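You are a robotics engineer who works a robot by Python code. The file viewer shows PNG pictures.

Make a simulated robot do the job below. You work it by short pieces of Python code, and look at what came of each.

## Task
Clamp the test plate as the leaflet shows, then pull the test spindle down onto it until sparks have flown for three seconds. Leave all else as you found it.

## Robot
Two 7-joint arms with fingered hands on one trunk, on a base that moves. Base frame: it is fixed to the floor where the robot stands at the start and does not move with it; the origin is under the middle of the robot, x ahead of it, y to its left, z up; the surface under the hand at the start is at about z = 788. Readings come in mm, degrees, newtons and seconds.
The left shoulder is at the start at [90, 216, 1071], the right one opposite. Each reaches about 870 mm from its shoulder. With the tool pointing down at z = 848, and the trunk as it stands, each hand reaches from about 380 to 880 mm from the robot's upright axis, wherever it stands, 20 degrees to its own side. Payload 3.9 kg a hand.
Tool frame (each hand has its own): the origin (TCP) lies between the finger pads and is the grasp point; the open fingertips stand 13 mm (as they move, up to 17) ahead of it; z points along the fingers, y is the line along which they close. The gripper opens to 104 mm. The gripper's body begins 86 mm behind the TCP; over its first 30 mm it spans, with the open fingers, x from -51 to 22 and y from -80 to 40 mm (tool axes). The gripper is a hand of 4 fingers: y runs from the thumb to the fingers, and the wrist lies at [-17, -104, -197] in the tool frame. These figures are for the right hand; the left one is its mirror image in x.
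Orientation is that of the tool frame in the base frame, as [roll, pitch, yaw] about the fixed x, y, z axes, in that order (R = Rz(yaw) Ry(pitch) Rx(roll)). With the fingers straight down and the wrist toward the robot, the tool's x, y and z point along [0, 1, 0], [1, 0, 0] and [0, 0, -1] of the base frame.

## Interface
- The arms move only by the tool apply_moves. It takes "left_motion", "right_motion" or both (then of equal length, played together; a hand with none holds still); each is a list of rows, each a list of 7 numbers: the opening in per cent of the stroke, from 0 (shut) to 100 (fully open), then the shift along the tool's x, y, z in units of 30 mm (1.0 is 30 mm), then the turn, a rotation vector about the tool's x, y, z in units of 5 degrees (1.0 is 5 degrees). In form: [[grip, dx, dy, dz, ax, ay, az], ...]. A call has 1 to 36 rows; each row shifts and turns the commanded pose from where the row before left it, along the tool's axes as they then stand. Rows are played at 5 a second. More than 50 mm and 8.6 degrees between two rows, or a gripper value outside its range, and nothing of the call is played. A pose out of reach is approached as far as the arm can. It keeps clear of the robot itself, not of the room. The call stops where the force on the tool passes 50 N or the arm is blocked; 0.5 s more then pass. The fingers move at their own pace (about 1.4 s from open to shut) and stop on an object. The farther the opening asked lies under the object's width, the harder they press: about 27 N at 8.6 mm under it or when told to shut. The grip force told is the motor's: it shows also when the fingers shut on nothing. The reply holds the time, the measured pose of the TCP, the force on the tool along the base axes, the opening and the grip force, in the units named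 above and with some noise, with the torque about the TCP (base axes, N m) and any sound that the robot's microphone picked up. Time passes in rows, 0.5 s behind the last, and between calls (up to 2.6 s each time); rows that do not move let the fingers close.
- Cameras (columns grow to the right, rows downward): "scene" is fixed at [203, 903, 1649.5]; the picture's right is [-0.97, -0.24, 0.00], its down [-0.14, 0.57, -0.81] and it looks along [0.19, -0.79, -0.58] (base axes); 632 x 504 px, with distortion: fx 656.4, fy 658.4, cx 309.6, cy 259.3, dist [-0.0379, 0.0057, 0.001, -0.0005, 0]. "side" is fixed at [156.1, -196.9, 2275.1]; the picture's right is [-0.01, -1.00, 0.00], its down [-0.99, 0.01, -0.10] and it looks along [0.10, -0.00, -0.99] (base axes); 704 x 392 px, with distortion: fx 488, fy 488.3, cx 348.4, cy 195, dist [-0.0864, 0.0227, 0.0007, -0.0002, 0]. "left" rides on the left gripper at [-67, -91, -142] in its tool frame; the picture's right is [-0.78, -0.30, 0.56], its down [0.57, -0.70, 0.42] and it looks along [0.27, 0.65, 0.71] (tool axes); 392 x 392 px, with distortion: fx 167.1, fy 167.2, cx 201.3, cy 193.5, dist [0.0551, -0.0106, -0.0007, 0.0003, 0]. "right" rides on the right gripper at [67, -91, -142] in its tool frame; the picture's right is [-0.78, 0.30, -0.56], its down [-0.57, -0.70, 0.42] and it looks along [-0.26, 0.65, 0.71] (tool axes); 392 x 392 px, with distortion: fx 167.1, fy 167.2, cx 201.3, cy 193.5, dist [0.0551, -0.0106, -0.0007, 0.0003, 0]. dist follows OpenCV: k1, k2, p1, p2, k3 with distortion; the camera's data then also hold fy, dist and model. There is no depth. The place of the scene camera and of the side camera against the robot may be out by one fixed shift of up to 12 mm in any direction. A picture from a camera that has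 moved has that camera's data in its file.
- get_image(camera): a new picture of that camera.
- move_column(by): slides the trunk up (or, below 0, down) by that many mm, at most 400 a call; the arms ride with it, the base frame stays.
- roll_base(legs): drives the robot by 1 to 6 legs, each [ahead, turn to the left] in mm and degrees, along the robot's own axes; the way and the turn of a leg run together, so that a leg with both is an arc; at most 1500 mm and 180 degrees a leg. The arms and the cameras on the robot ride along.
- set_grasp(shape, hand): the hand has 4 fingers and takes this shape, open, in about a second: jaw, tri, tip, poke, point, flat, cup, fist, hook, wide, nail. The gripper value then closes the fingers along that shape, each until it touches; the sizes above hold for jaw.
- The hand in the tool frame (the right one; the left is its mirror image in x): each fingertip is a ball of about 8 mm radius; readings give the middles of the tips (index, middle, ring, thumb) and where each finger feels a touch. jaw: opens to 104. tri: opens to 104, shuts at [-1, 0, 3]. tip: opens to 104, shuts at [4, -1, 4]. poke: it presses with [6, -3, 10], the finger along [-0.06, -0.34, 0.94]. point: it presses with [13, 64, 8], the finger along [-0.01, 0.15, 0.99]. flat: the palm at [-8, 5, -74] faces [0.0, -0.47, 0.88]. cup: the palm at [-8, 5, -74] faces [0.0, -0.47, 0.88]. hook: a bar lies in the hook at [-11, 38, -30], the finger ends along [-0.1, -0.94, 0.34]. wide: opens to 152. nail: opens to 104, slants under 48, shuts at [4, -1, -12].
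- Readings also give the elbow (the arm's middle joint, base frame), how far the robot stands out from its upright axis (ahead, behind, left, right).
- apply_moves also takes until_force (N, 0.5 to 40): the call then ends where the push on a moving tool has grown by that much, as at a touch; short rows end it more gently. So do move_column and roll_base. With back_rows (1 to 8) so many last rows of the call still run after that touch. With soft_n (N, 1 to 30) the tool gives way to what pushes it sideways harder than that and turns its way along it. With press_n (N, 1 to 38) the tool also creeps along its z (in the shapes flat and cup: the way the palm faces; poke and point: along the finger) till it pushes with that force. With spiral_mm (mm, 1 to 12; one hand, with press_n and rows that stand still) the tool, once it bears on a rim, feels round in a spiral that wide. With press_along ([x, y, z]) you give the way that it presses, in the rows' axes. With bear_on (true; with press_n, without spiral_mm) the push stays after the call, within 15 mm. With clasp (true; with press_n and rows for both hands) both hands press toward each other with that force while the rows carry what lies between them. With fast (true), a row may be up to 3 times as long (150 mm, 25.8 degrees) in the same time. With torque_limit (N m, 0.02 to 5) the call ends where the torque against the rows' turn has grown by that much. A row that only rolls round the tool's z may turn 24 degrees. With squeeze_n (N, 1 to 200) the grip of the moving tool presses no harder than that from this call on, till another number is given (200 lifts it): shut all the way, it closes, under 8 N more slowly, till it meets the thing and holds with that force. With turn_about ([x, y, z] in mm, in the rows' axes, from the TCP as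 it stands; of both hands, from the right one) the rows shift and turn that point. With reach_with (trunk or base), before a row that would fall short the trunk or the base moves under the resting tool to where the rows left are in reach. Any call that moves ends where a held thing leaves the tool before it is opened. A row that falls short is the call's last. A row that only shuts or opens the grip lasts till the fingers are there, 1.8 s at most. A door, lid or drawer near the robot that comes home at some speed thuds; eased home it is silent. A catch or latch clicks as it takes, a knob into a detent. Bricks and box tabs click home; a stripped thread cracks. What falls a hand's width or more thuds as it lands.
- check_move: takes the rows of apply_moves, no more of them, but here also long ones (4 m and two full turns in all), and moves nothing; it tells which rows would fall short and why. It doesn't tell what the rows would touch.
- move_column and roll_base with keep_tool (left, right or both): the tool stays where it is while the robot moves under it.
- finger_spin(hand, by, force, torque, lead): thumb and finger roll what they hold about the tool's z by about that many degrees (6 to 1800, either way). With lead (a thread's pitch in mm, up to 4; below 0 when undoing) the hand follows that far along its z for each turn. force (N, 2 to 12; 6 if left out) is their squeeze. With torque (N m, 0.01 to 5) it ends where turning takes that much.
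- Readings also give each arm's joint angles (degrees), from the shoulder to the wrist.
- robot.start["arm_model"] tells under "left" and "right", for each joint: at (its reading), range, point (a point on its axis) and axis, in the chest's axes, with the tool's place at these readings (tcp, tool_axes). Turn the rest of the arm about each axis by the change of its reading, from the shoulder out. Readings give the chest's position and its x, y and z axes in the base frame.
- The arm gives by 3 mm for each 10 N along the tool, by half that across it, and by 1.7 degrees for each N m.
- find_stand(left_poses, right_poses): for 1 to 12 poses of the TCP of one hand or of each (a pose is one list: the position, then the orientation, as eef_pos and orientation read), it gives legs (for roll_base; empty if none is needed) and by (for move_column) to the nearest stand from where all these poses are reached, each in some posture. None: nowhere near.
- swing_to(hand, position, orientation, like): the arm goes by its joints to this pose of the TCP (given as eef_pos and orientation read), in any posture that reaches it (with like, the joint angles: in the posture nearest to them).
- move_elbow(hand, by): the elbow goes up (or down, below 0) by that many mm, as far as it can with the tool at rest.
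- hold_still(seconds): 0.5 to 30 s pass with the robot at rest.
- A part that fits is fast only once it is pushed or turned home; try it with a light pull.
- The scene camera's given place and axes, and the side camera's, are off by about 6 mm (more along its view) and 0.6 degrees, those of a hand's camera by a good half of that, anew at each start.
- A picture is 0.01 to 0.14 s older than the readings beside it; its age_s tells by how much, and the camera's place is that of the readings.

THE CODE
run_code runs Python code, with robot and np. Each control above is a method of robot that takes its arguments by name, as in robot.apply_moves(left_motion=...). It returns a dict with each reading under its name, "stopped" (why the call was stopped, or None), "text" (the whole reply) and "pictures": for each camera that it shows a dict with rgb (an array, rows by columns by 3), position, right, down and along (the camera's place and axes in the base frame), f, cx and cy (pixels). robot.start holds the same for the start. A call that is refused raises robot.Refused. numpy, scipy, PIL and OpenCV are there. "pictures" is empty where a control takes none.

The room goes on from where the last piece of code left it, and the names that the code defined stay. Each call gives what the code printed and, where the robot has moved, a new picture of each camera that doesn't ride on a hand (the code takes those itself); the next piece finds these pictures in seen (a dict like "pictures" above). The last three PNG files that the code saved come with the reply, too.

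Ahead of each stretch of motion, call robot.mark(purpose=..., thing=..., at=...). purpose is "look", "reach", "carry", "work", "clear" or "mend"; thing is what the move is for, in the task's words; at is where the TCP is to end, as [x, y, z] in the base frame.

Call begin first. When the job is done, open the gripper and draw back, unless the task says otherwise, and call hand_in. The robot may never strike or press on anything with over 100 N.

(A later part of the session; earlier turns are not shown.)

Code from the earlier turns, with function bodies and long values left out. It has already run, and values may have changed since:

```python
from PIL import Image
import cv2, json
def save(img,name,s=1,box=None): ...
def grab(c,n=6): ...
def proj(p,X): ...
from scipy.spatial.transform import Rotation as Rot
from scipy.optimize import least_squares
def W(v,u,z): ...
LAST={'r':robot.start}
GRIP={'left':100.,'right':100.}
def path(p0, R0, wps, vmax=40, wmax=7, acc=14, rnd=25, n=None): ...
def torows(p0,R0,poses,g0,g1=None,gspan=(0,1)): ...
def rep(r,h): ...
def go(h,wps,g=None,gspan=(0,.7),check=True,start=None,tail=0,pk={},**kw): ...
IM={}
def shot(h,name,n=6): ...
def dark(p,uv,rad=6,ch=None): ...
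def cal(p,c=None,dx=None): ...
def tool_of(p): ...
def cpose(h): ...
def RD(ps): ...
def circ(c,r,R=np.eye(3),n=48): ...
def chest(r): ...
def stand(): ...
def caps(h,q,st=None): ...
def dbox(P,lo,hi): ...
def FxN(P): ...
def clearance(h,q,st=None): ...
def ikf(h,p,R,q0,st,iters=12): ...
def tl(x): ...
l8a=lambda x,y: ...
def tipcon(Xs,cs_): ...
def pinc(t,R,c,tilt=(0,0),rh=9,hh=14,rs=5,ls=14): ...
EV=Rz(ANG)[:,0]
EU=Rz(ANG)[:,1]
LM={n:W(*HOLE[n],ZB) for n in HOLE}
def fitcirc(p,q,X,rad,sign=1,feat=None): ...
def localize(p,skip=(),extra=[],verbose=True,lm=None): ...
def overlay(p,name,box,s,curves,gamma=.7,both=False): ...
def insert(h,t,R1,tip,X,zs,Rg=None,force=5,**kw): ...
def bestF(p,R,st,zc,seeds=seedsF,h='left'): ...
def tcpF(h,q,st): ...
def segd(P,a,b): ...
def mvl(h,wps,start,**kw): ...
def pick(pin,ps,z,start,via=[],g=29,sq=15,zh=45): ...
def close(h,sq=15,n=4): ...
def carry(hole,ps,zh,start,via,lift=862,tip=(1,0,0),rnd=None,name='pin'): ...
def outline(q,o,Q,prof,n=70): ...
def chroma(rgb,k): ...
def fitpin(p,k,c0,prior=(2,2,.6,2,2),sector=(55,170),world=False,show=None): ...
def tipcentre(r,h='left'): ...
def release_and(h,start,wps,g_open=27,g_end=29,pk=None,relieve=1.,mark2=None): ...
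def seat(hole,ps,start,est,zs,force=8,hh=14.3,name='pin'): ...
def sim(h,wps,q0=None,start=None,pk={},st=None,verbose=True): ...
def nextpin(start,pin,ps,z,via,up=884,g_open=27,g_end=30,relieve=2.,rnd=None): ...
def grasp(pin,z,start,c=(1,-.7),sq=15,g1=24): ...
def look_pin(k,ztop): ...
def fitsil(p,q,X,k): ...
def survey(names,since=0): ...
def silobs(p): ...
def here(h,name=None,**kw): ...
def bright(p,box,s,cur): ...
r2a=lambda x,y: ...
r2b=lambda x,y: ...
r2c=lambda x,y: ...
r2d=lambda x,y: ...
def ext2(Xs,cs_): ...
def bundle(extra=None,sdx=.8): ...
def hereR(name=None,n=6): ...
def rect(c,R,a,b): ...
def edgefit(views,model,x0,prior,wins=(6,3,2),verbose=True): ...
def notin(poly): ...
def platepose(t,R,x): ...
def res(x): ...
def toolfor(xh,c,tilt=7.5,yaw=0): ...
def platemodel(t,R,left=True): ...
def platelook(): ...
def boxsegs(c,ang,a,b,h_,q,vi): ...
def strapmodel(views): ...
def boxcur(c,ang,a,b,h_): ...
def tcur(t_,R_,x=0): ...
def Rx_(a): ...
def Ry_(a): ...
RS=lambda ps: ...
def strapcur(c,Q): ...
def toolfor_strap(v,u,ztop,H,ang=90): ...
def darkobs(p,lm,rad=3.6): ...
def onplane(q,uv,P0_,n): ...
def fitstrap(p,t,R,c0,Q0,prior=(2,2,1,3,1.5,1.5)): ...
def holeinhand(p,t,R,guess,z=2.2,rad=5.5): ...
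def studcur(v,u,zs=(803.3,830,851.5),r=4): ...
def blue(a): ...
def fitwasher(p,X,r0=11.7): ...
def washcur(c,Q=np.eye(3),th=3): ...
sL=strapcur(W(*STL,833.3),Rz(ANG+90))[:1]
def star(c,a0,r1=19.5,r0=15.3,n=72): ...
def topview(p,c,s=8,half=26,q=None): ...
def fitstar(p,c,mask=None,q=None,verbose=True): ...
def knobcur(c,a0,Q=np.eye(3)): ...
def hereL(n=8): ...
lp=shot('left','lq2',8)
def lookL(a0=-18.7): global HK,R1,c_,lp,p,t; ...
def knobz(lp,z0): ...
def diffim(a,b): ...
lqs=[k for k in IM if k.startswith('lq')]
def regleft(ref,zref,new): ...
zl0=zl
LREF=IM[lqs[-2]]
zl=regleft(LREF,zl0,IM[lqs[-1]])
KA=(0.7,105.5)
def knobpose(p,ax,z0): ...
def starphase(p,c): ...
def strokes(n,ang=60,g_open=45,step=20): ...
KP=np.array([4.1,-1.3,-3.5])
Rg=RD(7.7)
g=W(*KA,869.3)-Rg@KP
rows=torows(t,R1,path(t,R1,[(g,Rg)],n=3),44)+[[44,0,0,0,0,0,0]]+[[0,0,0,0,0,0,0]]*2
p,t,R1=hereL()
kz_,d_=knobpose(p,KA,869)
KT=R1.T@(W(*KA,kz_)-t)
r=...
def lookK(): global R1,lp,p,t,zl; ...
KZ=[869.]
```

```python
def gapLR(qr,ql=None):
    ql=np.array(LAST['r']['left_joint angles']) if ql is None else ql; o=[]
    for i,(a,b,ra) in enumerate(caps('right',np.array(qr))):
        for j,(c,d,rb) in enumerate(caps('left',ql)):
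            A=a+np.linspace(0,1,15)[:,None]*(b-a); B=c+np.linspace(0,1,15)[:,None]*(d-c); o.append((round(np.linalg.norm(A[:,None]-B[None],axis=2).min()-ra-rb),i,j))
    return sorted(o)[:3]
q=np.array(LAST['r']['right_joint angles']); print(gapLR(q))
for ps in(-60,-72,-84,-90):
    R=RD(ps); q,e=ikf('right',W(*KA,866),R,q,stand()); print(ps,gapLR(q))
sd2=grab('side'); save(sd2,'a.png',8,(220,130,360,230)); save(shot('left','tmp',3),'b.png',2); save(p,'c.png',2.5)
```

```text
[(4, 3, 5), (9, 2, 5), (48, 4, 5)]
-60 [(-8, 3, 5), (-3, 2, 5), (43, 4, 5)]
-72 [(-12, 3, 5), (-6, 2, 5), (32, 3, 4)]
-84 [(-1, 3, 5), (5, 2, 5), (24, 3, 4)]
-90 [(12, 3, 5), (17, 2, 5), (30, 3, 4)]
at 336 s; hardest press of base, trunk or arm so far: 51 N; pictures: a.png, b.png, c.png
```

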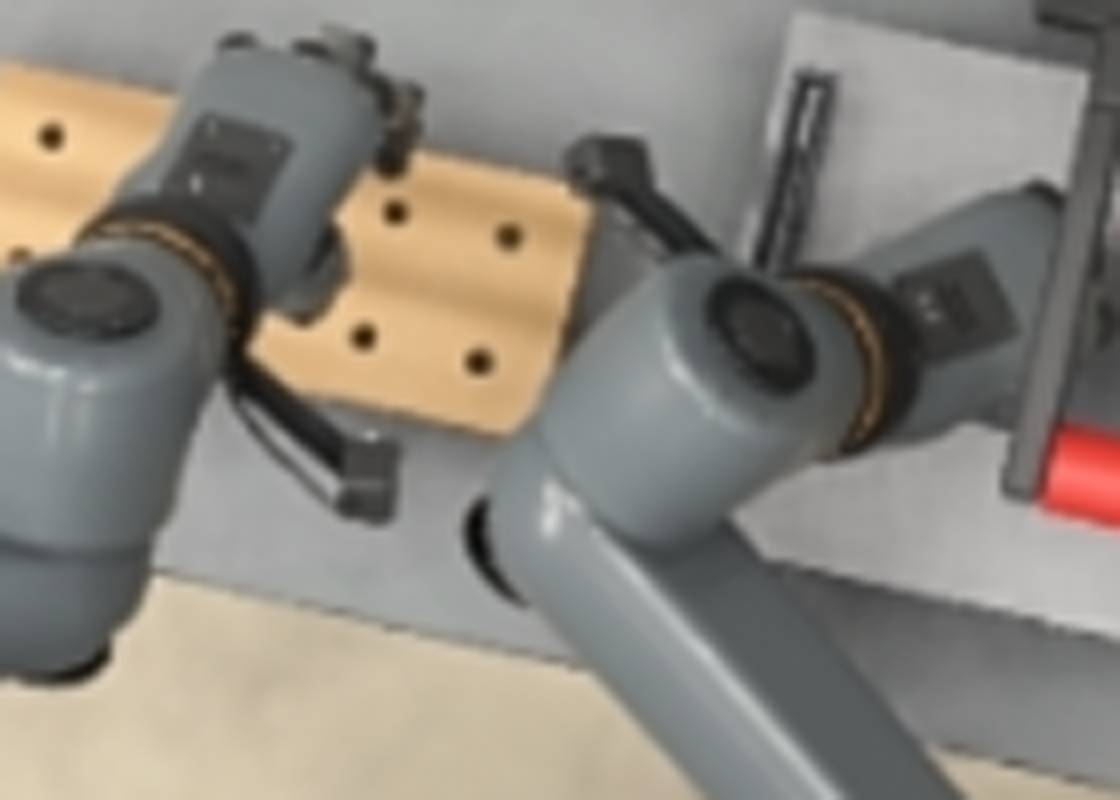

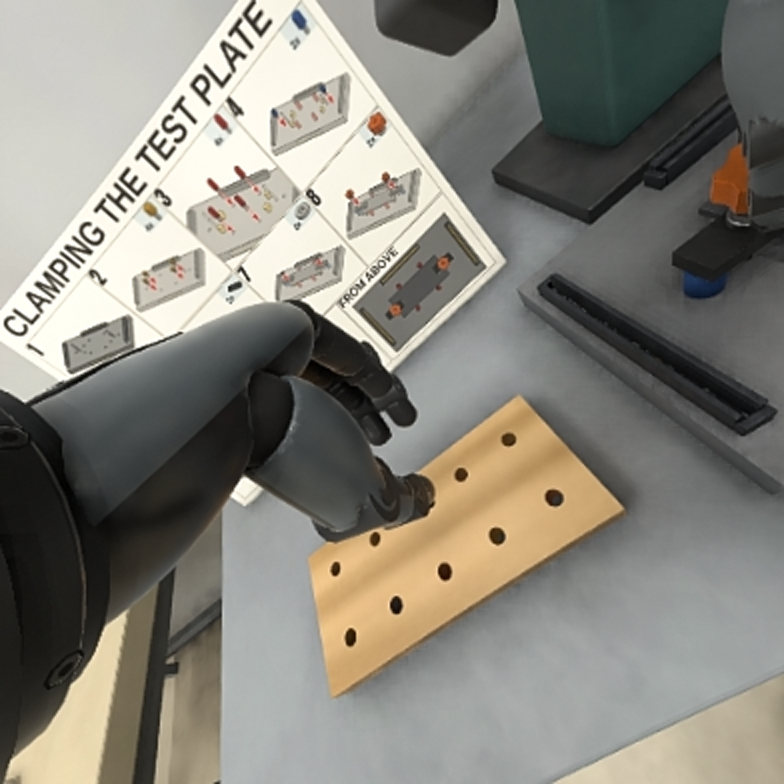

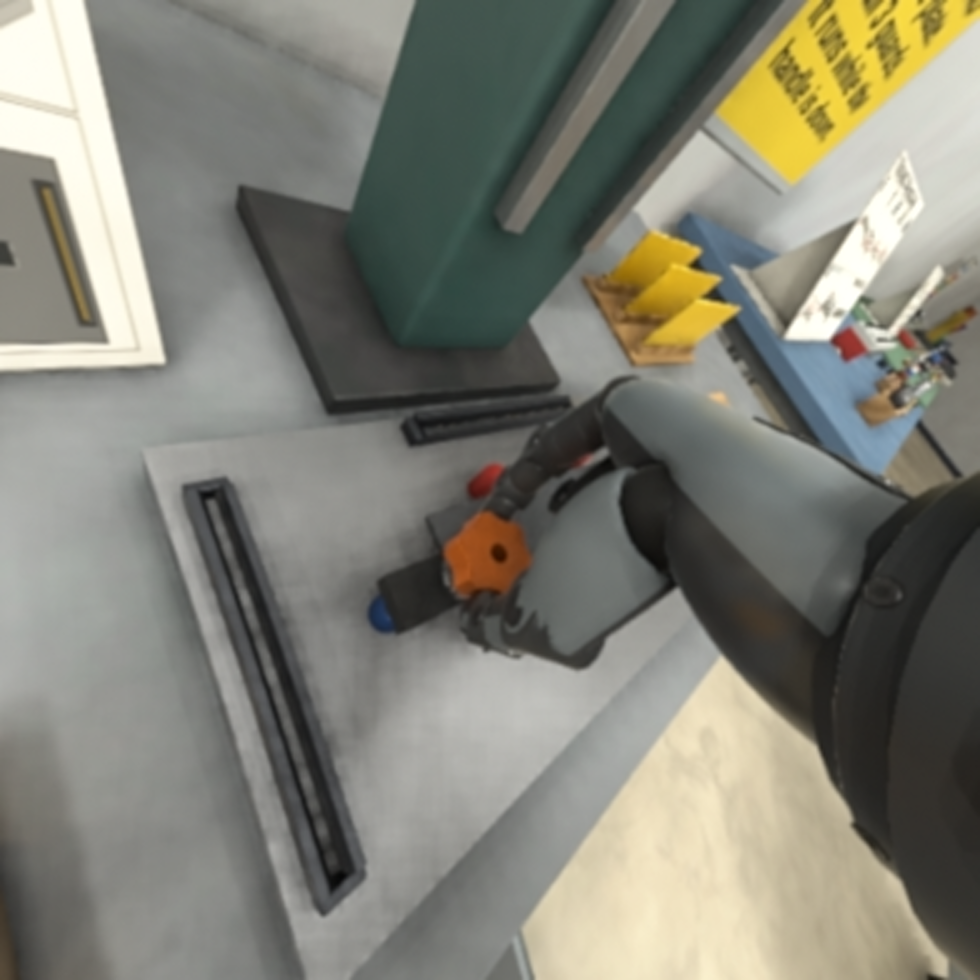

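```python
tl_,Rl_=cpose('left'); d=-15*EV+36*EU+np.array([0,0,25.])
robot.mark(purpose='clear',thing='first star knob (left hand makes room for the right wrist)',at=list(map(float,tl_+d)))
rl=go('left',[(tl_+d,Rl_)],start=(tl_,Rl_),pk=dict(acc=8))
print(gapLR(LAST['r']['right_joint angles']))
LK=[shot('left','lk0',8)]
robot.mark(purpose='work',thing='first star knob (screw it down)',at=list(map(float,t-[0,0,6])))
def cyc(n,k=3,step=20,g_open=45):
    rows=[]
    for i in range(n): rows+=[[g_open,0,0,0,0,0,0]]+[[g_open,0,0,0,0,0,-step/5]]*k+[[0,0,0,0,0,0,0]]+[[0,0,0,0,0,0,step/5]]*k
    return rows
def screw(n,tq=.25,**kw):
    r=robot.apply_moves(right_motion=cyc(n,**kw),press_n=2,torque_limit=tq,turn_about=[float(KT[0]),float(KT[1]),0]); rep(r,'right'); print(r['right_fingertips'],'torque',r['right_wrist_torque']); return r
r=screw(4)
LK.append(shot('left','lk1',8))
def showLK(idx):
    c0=proj(cal(LK[0]),W(0,105,855))[0].astype(int); x1=min(392,c0[0]+22)
    Image.fromarray(np.hstack([cv2.resize((255*(LK[i]['rgb'][c0[1]-28:c0[1]+30,x1-50:x1]/255.)**.6).astype(np.uint8),None,fx=12,fy=12,interpolation=cv2.INTER_CUBIC) for i in idx])).save('a.png')
showLK([0,1])
```

```text
t 336.1 left F [-22.9 329.5 902.9] base [425.6, 39.7, 902.9] [-180.0, -0.2, 71.5] force [0.5, -0.3, 0.1] w 29.3 ff 0.1 stop stopped in row 1 (right hand): the arm was blocked (arm near the robot's body); the commanded pose is now the measured one
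   q [45.0, 97.0, -83.9, 132.0, 19.7, -42.0, 89.3] elbowF [-328.1  578.5 1275.5]
   extra {'right_touch': [[7.4, 17.4, 4.0], None, None, [0.5, -20.7, 3.0]], "left joints allow a turn about the tool's z of": [30.0, -10.0], 'hardest press of base, trunk or arm so far': '51 N', 'stops so far': 1, 'stopped in row 1 (right hand)': "the arm was blocked (arm near the robot's body); the commanded pose is now the measured one"}
[(5, 3, 5), (9, 2, 5), (49, 4, 5)]
t 351.1 right F [ -2.1 101.6 866. ] base [392.6, -186.8, 866.0] [179.8, -0.6, 24.0] force [0.3, -1.1, 1.2] w 30.6 ff 12.1 stop None
   q [33.8, -9.8, -51.0, 71.8, -16.3, -105.4, 99.4] elbowF [-325.   -65.1 1008.8]
   extra {'right_touch': [[8.8, 17.3, 4.4], None, None, [-0.9, -20.1, 2.6]], "right joints allow a turn about the tool's z of": [0.0, -210.0], 'hardest press of base, trunk or arm so far': '51 N', 'stops so far': 1}
[[9.2, 22.2, 3.8], [-10.7, -3.0, -57.1], [-30.7, -4.7, -63.6], [-2.5, -26.2, 3.2]] torque [0.02, 0.02, 0.07]
at 351 s; hardest press of base, trunk or arm so far: 51 N; pictures: scene, side, a.png
```

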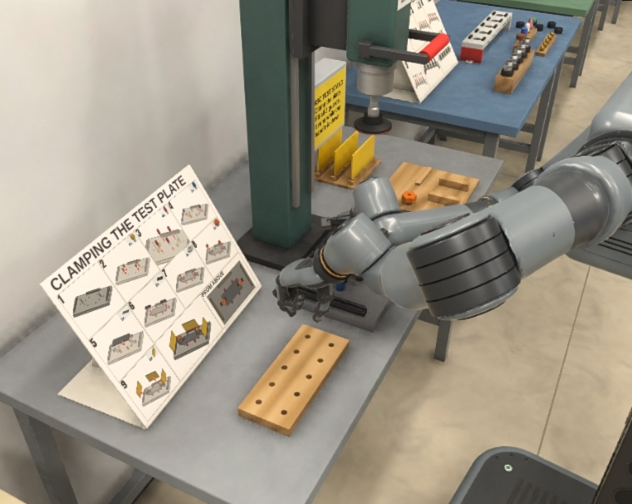

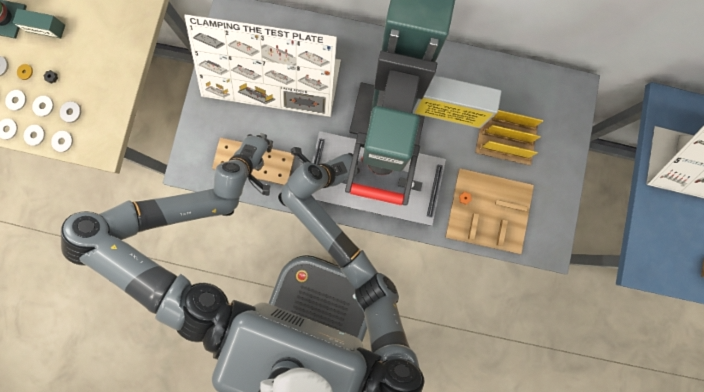

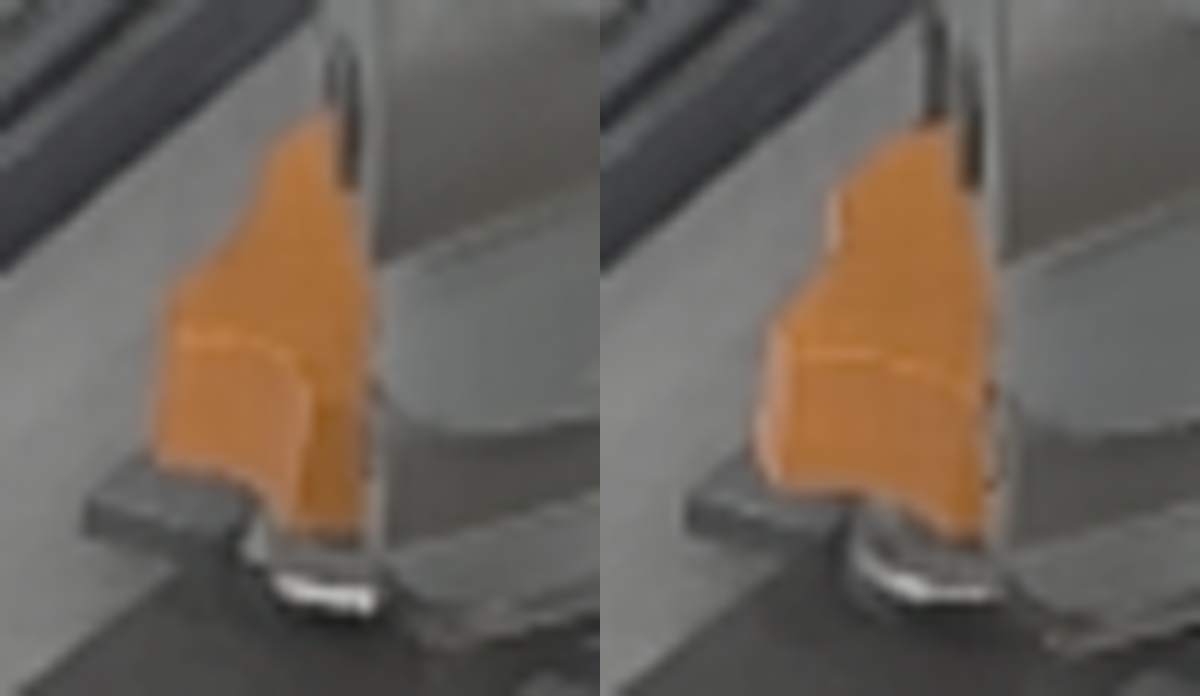

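```python
r=robot.apply_moves(right_motion=cyc(1)[:4],turn_about=[float(KT[0]),float(KT[1]),0]); GRIP['right']=45; rep(r,'right')
lookK()
ph=fitstar(p,W(*KA,KZ[0]))
kz_=KZ[0]
Image.fromarray(np.vstack([bright(lp,(332,75,392,135),12,knobcur(W(*KA,kz_),ph)+washcur(W(*KA,836.3),th=4)),bright(p,(160,190,220,250),12,knobcur(W(*KA,kz_),ph)+washcur(W(*KA,836.3),th=4))])).save('b.png')
```

```text
t 353.4 right F [  1.7 101.4 865. ] base [396.3, -187.9, 865.0] [179.3, 0.2, 84.2] force [0.0, 1.0, 0.4] w 47.0 ff 0.1 stop None
   q [34.6, 16.7, -59.9, 97.0, 7.1, -75.1, 57.0] elbowF [-318.1 -196.8 1015. ]
   extra {"right joints allow a turn about the tool's z of": [60.0, -140.0], 'hardest press of base, trunk or arm so far': '51 N', 'stops so far': 1}
loc ['s_pinLf', 's_pinRf'] dF [-0.4  0.4 -1.7] rot [ 0.11 -0.06  0.21] rms px 0.29 TCP F [  2.6 102.2 864.3]
knob z 867.06 [0.  0.1] in tool [ 3.5 -1.4 -2.8]
reg n 15 [ 0.7 -0.2  0.2  0.   0.1  0. ] [[0.51, 0.13], [0.15, 0.09], [0.51, 0.37], [0.13, 0.02], [0.3, 0.14]]
left says (np.float64(868.6), array([-0.2, -0.1]))
star r 16.6 amp 1.4 lobe at 0.9 off [-0.7  1.1] n 81
at 353 s; hardest press of base, trunk or arm so far: 51 N; pictures: scene, side, a.png, b.png
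```

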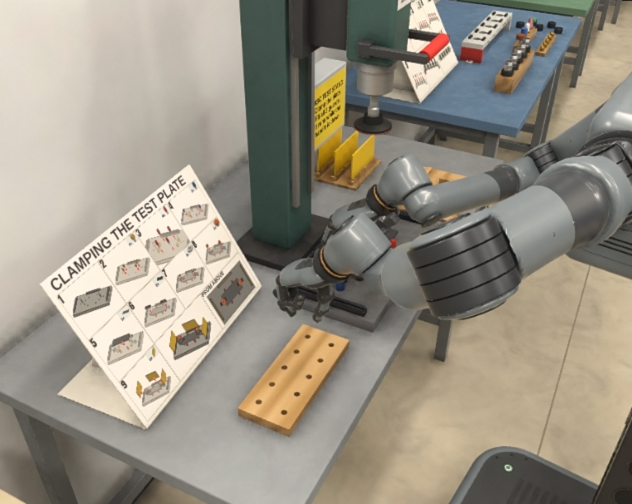

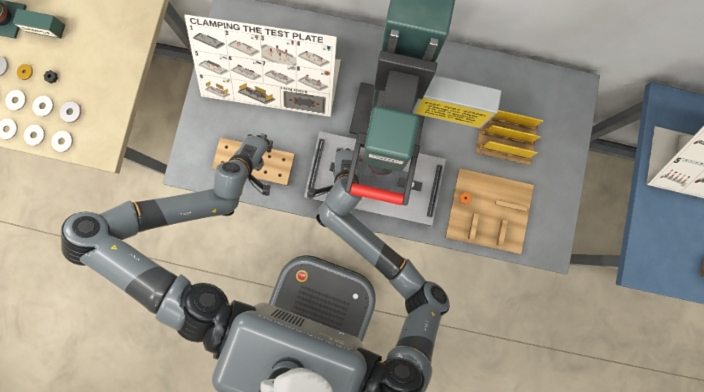

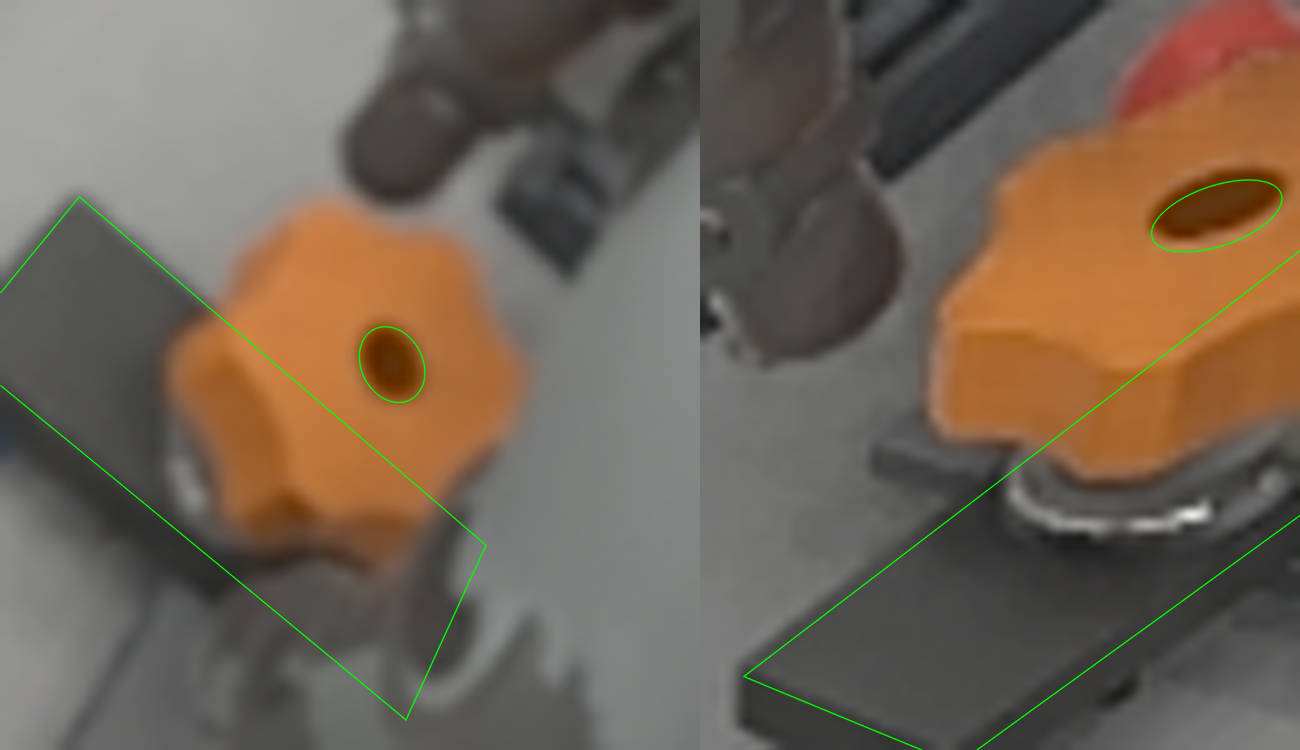

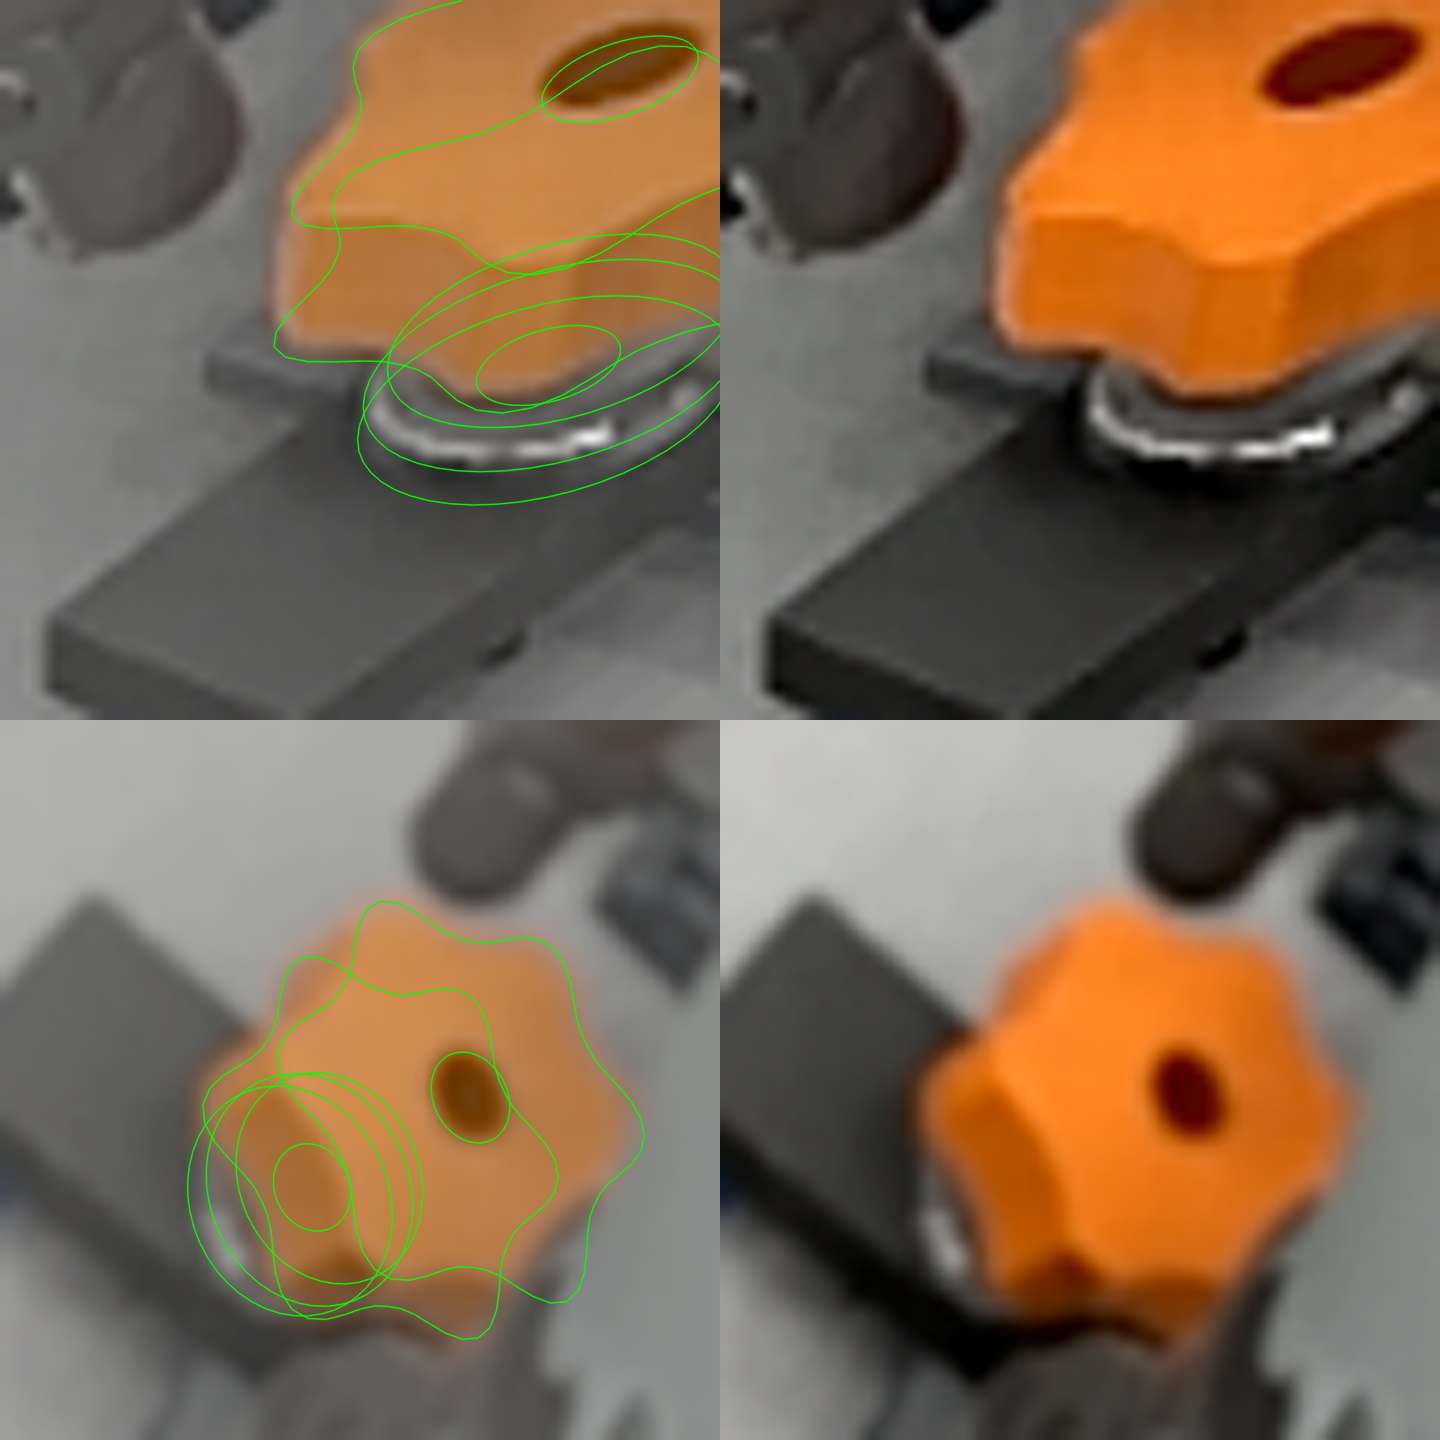

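```python
tl_,Rl_=cpose('left'); d=-15*EV+40*EU+np.array([0,0,25.])
robot.mark(purpose='clear',thing='first star knob (left hand makes room for the right wrist)',at=list(map(float,tl_+d)))
rl=go('left',[(tl_+d,Rl_)],start=(tl_,Rl_),pk=dict(acc=8))
if rl['stopped'] is None:
    robot.mark(purpose='work',thing='first star knob (screw it down)',at=list(map(float,t-[0,0,4])))
    KT=np.array([3.8,-1.4,0])
    r=robot.apply_moves(right_motion=cyc(4)[4:]+cyc(1)[:0],press_n=2,torque_limit=.25,squeeze_n=16,turn_about=[3.8,-1.4,0]); rep(r,'right'); print(r['right_fingertips'],'torque',r['right_wrist_torque'])
    print(gapLR(r['right_joint angles']))
    LK=[shot('left','lk2',8)]; pr_=shot('right','rk2',6)
    c0=proj(cal(LK[0]),W(0,105,850))[0].astype(int); x1=min(392,c0[0]+22)
    Image.fromarray(np.hstack([bright(LK[0],(x1-50,c0[1]-28,x1,c0[1]+32),10,[])[:,500:],bright(pr_,(165,195,225,255),10,[])[:,600:]])).save('a.png')
```

```text
t 354.9 left F [-38.1 369.8 928.1] base [420.2, 82.4, 928.1] [179.9, -0.1, 71.4] force [-0.7, 0.7, -0.4] w 29.3 ff 0.0 stop None
   q [44.0, 107.7, -83.4, 135.6, 22.0, -34.9, 86.9] elbowF [-370.2  581.5 1314.6]
   extra {"left joints allow a turn about the tool's z of": [20.0, -110.0], 'hardest press of base, trunk or arm so far': '51 N', 'stops so far': 1}
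t 368.2 right F [ -2.7 101.3 864.9] base [392.0, -186.9, 864.9] [179.9, -0.3, 24.1] force [-1.4, 1.7, 2.3] w 31.0 ff 15.6 stop None
   q [34.3, -9.7, -51.3, 71.5, -15.5, -105.6, 99.6] elbowF [-323.9  -66.2 1009.9]
   extra {'right_touch': [[7.1, 17.2, 4.3], None, None, [0.0, -19.4, 4.0]], "right joints allow a turn about the tool's z of": [0.0, -210.0], 'hardest press of base, trunk or arm so far': '51 N', 'stops so far': 1}
[[9.4, 20.8, 3.8], [-11.0, -3.4, -57.1], [-29.9, -4.5, -65.3], [-2.2, -25.2, 3.3]] torque [0.01, 0.01, 0.06]
[(53, 3, 5), (57, 2, 5), (89, 4, 5)]
at 368 s; hardest press of base, trunk or arm so far: 51 N; pictures: scene, side, a.png
```

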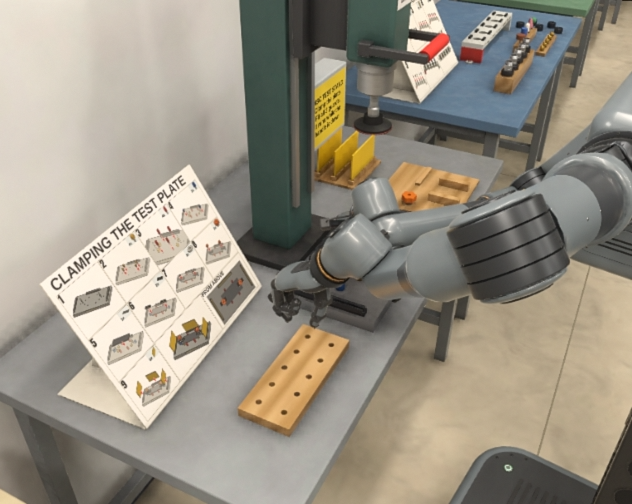

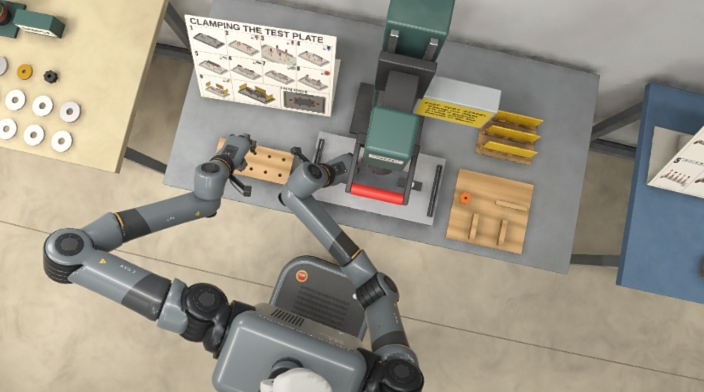

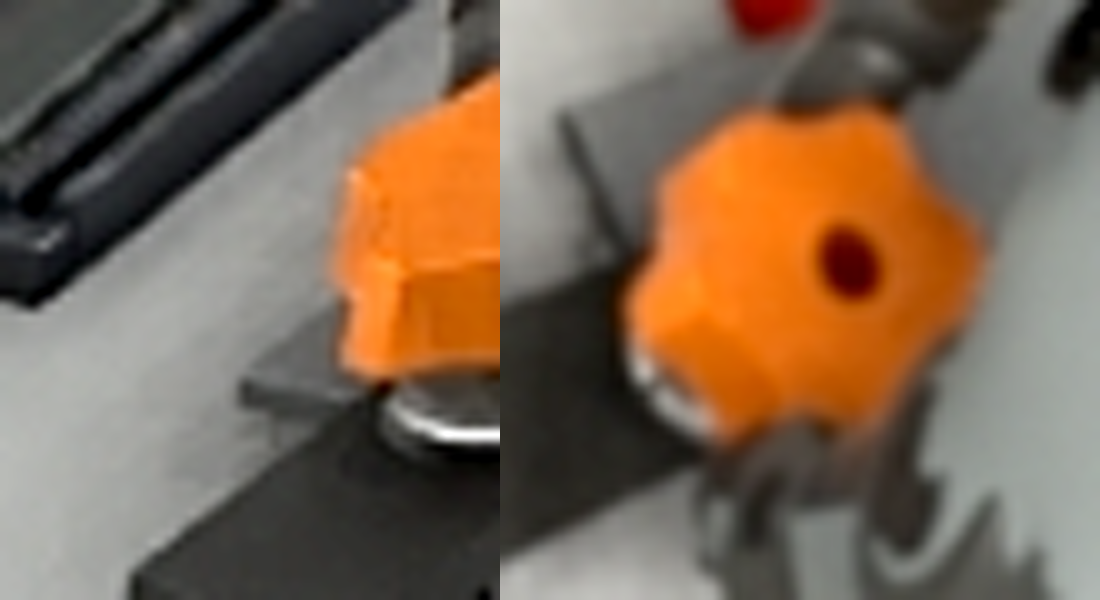

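```python
def phase_in_tool(pr_,z=-3.2):
    t_,R_=tool_of(pr_); pr_['loc']=(cal(pr_),t_,R_); h_=holeinhand(pr_,t_,R_,np.array([3.8,-1.4,z]),z=z); ph=fitstar(pr_,t_+R_@h_,verbose=False)
    psi=np.degrees(np.arctan2(R_[:,1]@EU,R_[:,1]@EV)); print('hole',h_,'psi %.1f lobe %.1f notch in tool %.1f'%(psi,ph,(ph+30-psi+19)%60-19)); return ph
phase_in_tool(pr_)
r=screw(4)
def peek():
    global pr_
    LK.append(shot('left','lk%d'%len(IM),8)); pr_=shot('right','rk%d'%len(IM),6); phase_in_tool(pr_)
    c0=proj(cal(LK[0]),W(0,105,850))[0].astype(int); x1=min(392,c0[0]+22)
    Image.fromarray(np.hstack([bright(k,(x1-40,c0[1]-28,x1,c0[1]+32),10,[])[:,400:] for k in LK[-2:]]+[bright(pr_,(165,195,225,255),10,[])[:,600:]])).save('a.png')
peek()
```

```text
hole [ 2.8 -1.2 -3.2] psi -52.5 lobe 20.4 notch in tool -17.2
t 383.5 right F [ -2.2 100.7 862.7] base [392.3, -187.6, 862.7] [179.9, -0.6, 24.0] force [0.8, -0.2, 1.8] w 30.7 ff 16.4 stop None
   q [33.3, -10.2, -50.6, 71.5, -17.0, -105.0, 99.1] elbowF [-327.5  -65.9 1007. ]
   extra {'right_touch': [[7.7, 17.6, 4.1], None, None, [-0.3, -19.4, 2.3]], "right joints allow a turn about the tool's z of": [0.0, -200.0], 'hardest press of base, trunk or arm so far': '51 N', 'stops so far': 1}
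[[9.4, 20.8, 3.8], [-11.0, -3.4, -57.1], [-30.2, -5.0, -64.6], [-2.4, -25.4, 2.2]] torque [-0.02, -0.03, 0.03]
hole [ 2.9 -1.  -3.2] psi -52.6 lobe -17.5 notch in tool 5.1
at 384 s; hardest press of base, trunk or arm so far: 51 N; pictures: scene, side, a.png
```

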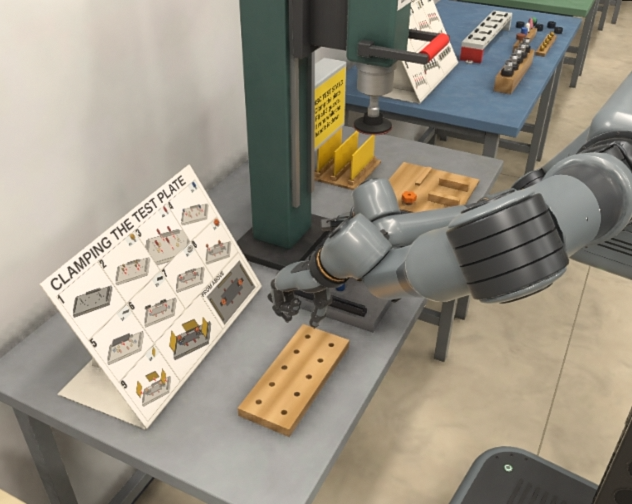

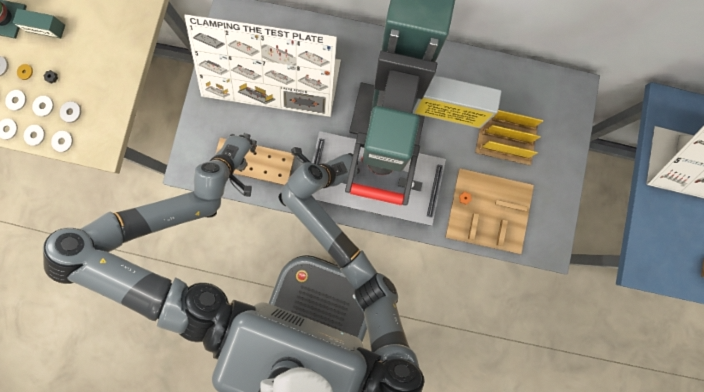

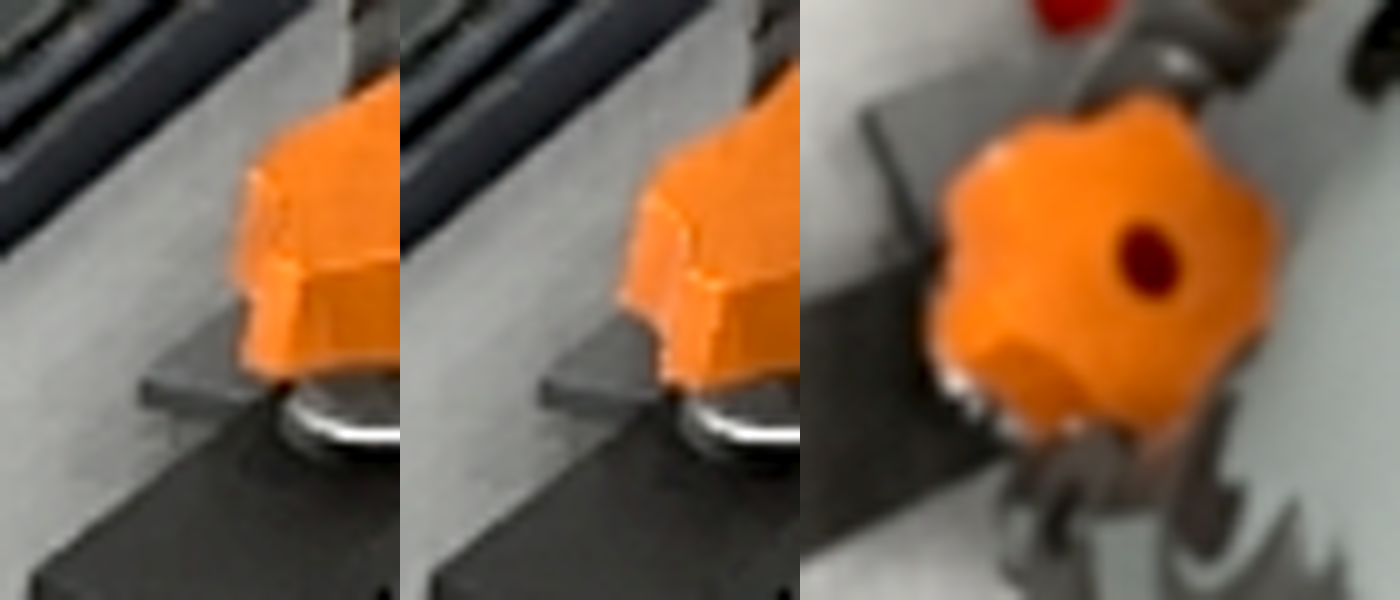

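```python
r=screw(4,tq=.2); peek()
```

```text
t 399.2 right F [ -2.1 101.8 862.2] base [392.7, -186.6, 862.2] [179.7, -0.7, 23.7] force [0.7, 2.2, 2.9] w 29.8 ff 16.1 stop None
   q [33.4, -10.2, -50.7, 71.1, -16.9, -104.8, 99.7] elbowF [-327.5  -65.9 1007. ]
   extra {'right_touch': [[7.5, 17.6, 4.0], None, None, [-0.6, -19.4, 3.2]], "right joints allow a turn about the tool's z of": [0.0, -200.0], 'hardest press of base, trunk or arm so far': '51 N', 'stops so far': 1}
[[9.4, 20.8, 3.8], [-11.0, -3.4, -57.1], [-30.2, -5.0, -64.6], [-1.5, -25.2, 3.5]] torque [0.01, -0.01, 0.03]
hole [ 2.2 -0.1 -3.2] psi -52.9 lobe -14.5 notch in tool 8.4
at 399 s; hardest press of base, trunk or arm so far: 51 N; pictures: scene, side, a.png
```

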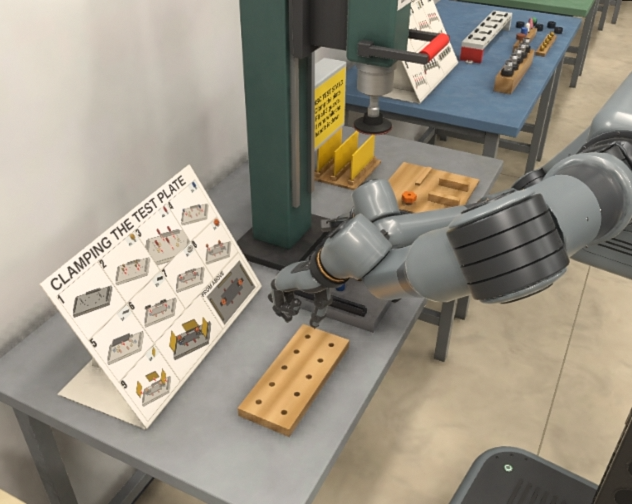

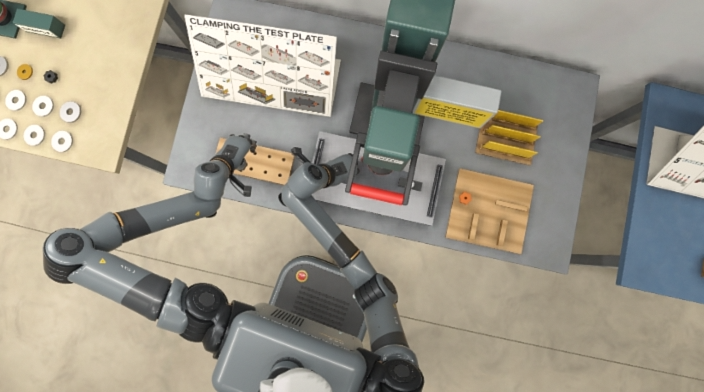

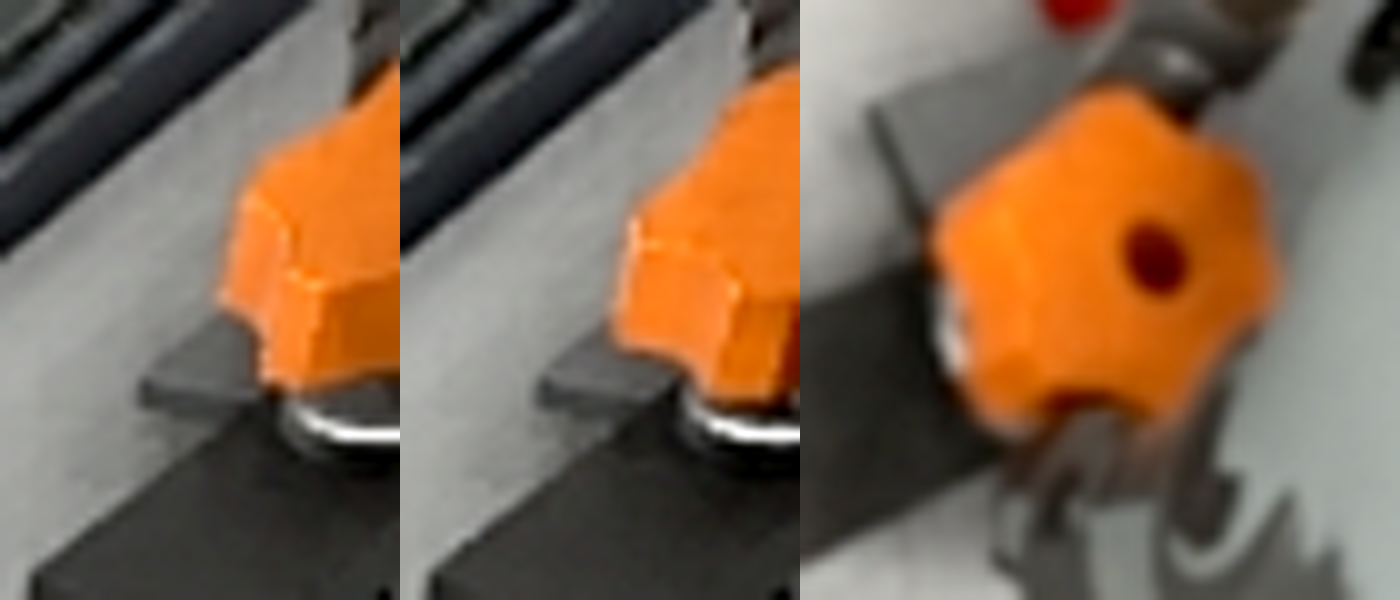

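```python
r=robot.apply_moves(right_motion=cyc(1)[:4],turn_about=[float(KT[0]),float(KT[1]),0]); GRIP['right']=45; rep(r,'right')
def lookR(ax=KA):
    global p,t,R1
    p,t,R1=hereL(); kz_,d_=knobpose(p,ax,KZ[0]); KZ[0]=kz_; k_=R1.T@(W(*ax,kz_)-t); print('knob z %.2f'%kz_,d_,'in tool',k_)
    ph=fitstar(p,W(*ax,kz_))
    Image.fromarray(bright(p,(160,190,220,250),12,knobcur(W(*ax,kz_),ph)+washcur(W(*ax,836.3),th=4))).save('b.png'); return k_
k_=lookR()
LK.append(shot('left','lk%d'%len(IM),8)); c0=proj(cal(LK[0]),W(0,105,850))[0].astype(int); x1=min(392,c0[0]+22)
Image.fromarray(bright(LK[-1],(x1-45,c0[1]-28,x1,c0[1]+32),12,knobcur(W(*KA,KZ[0]),0)+washcur(W(*KA,836.3),th=4)+sL)).save('a.png')
```

```text
t 402.1 right F [  3.1 100.6 860.8] base [397.4, -189.0, 860.8] [179.7, 0.2, 83.8] force [0.6, -0.4, 0.0] w 47.1 ff 0.0 stop None
   q [34.3, 16.1, -59.8, 96.0, 6.7, -75.2, 57.1] elbowF [-321.4 -191.7 1008.3]
   extra {"right joints allow a turn about the tool's z of": [60.0, -140.0], 'hardest press of base, trunk or arm so far': '51 N', 'stops so far': 1}
loc ['s_pinLf', 's_pinRf'] dF [ 1.8  1.  -1.5] rot [ 0.09 -0.07  0.37] rms px 0.32 TCP F [  2.7 101.6 859.2]
knob z 865.08 [-0.  -0.1] in tool [ 4.1 -1.4 -5.9]
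star r 16.7 amp 1.4 lobe at -15.5 off [-0.7  1.2] n 90
at 402 s; hardest press of base, trunk or arm so far: 51 N; pictures: scene, side, b.png, a.png
```

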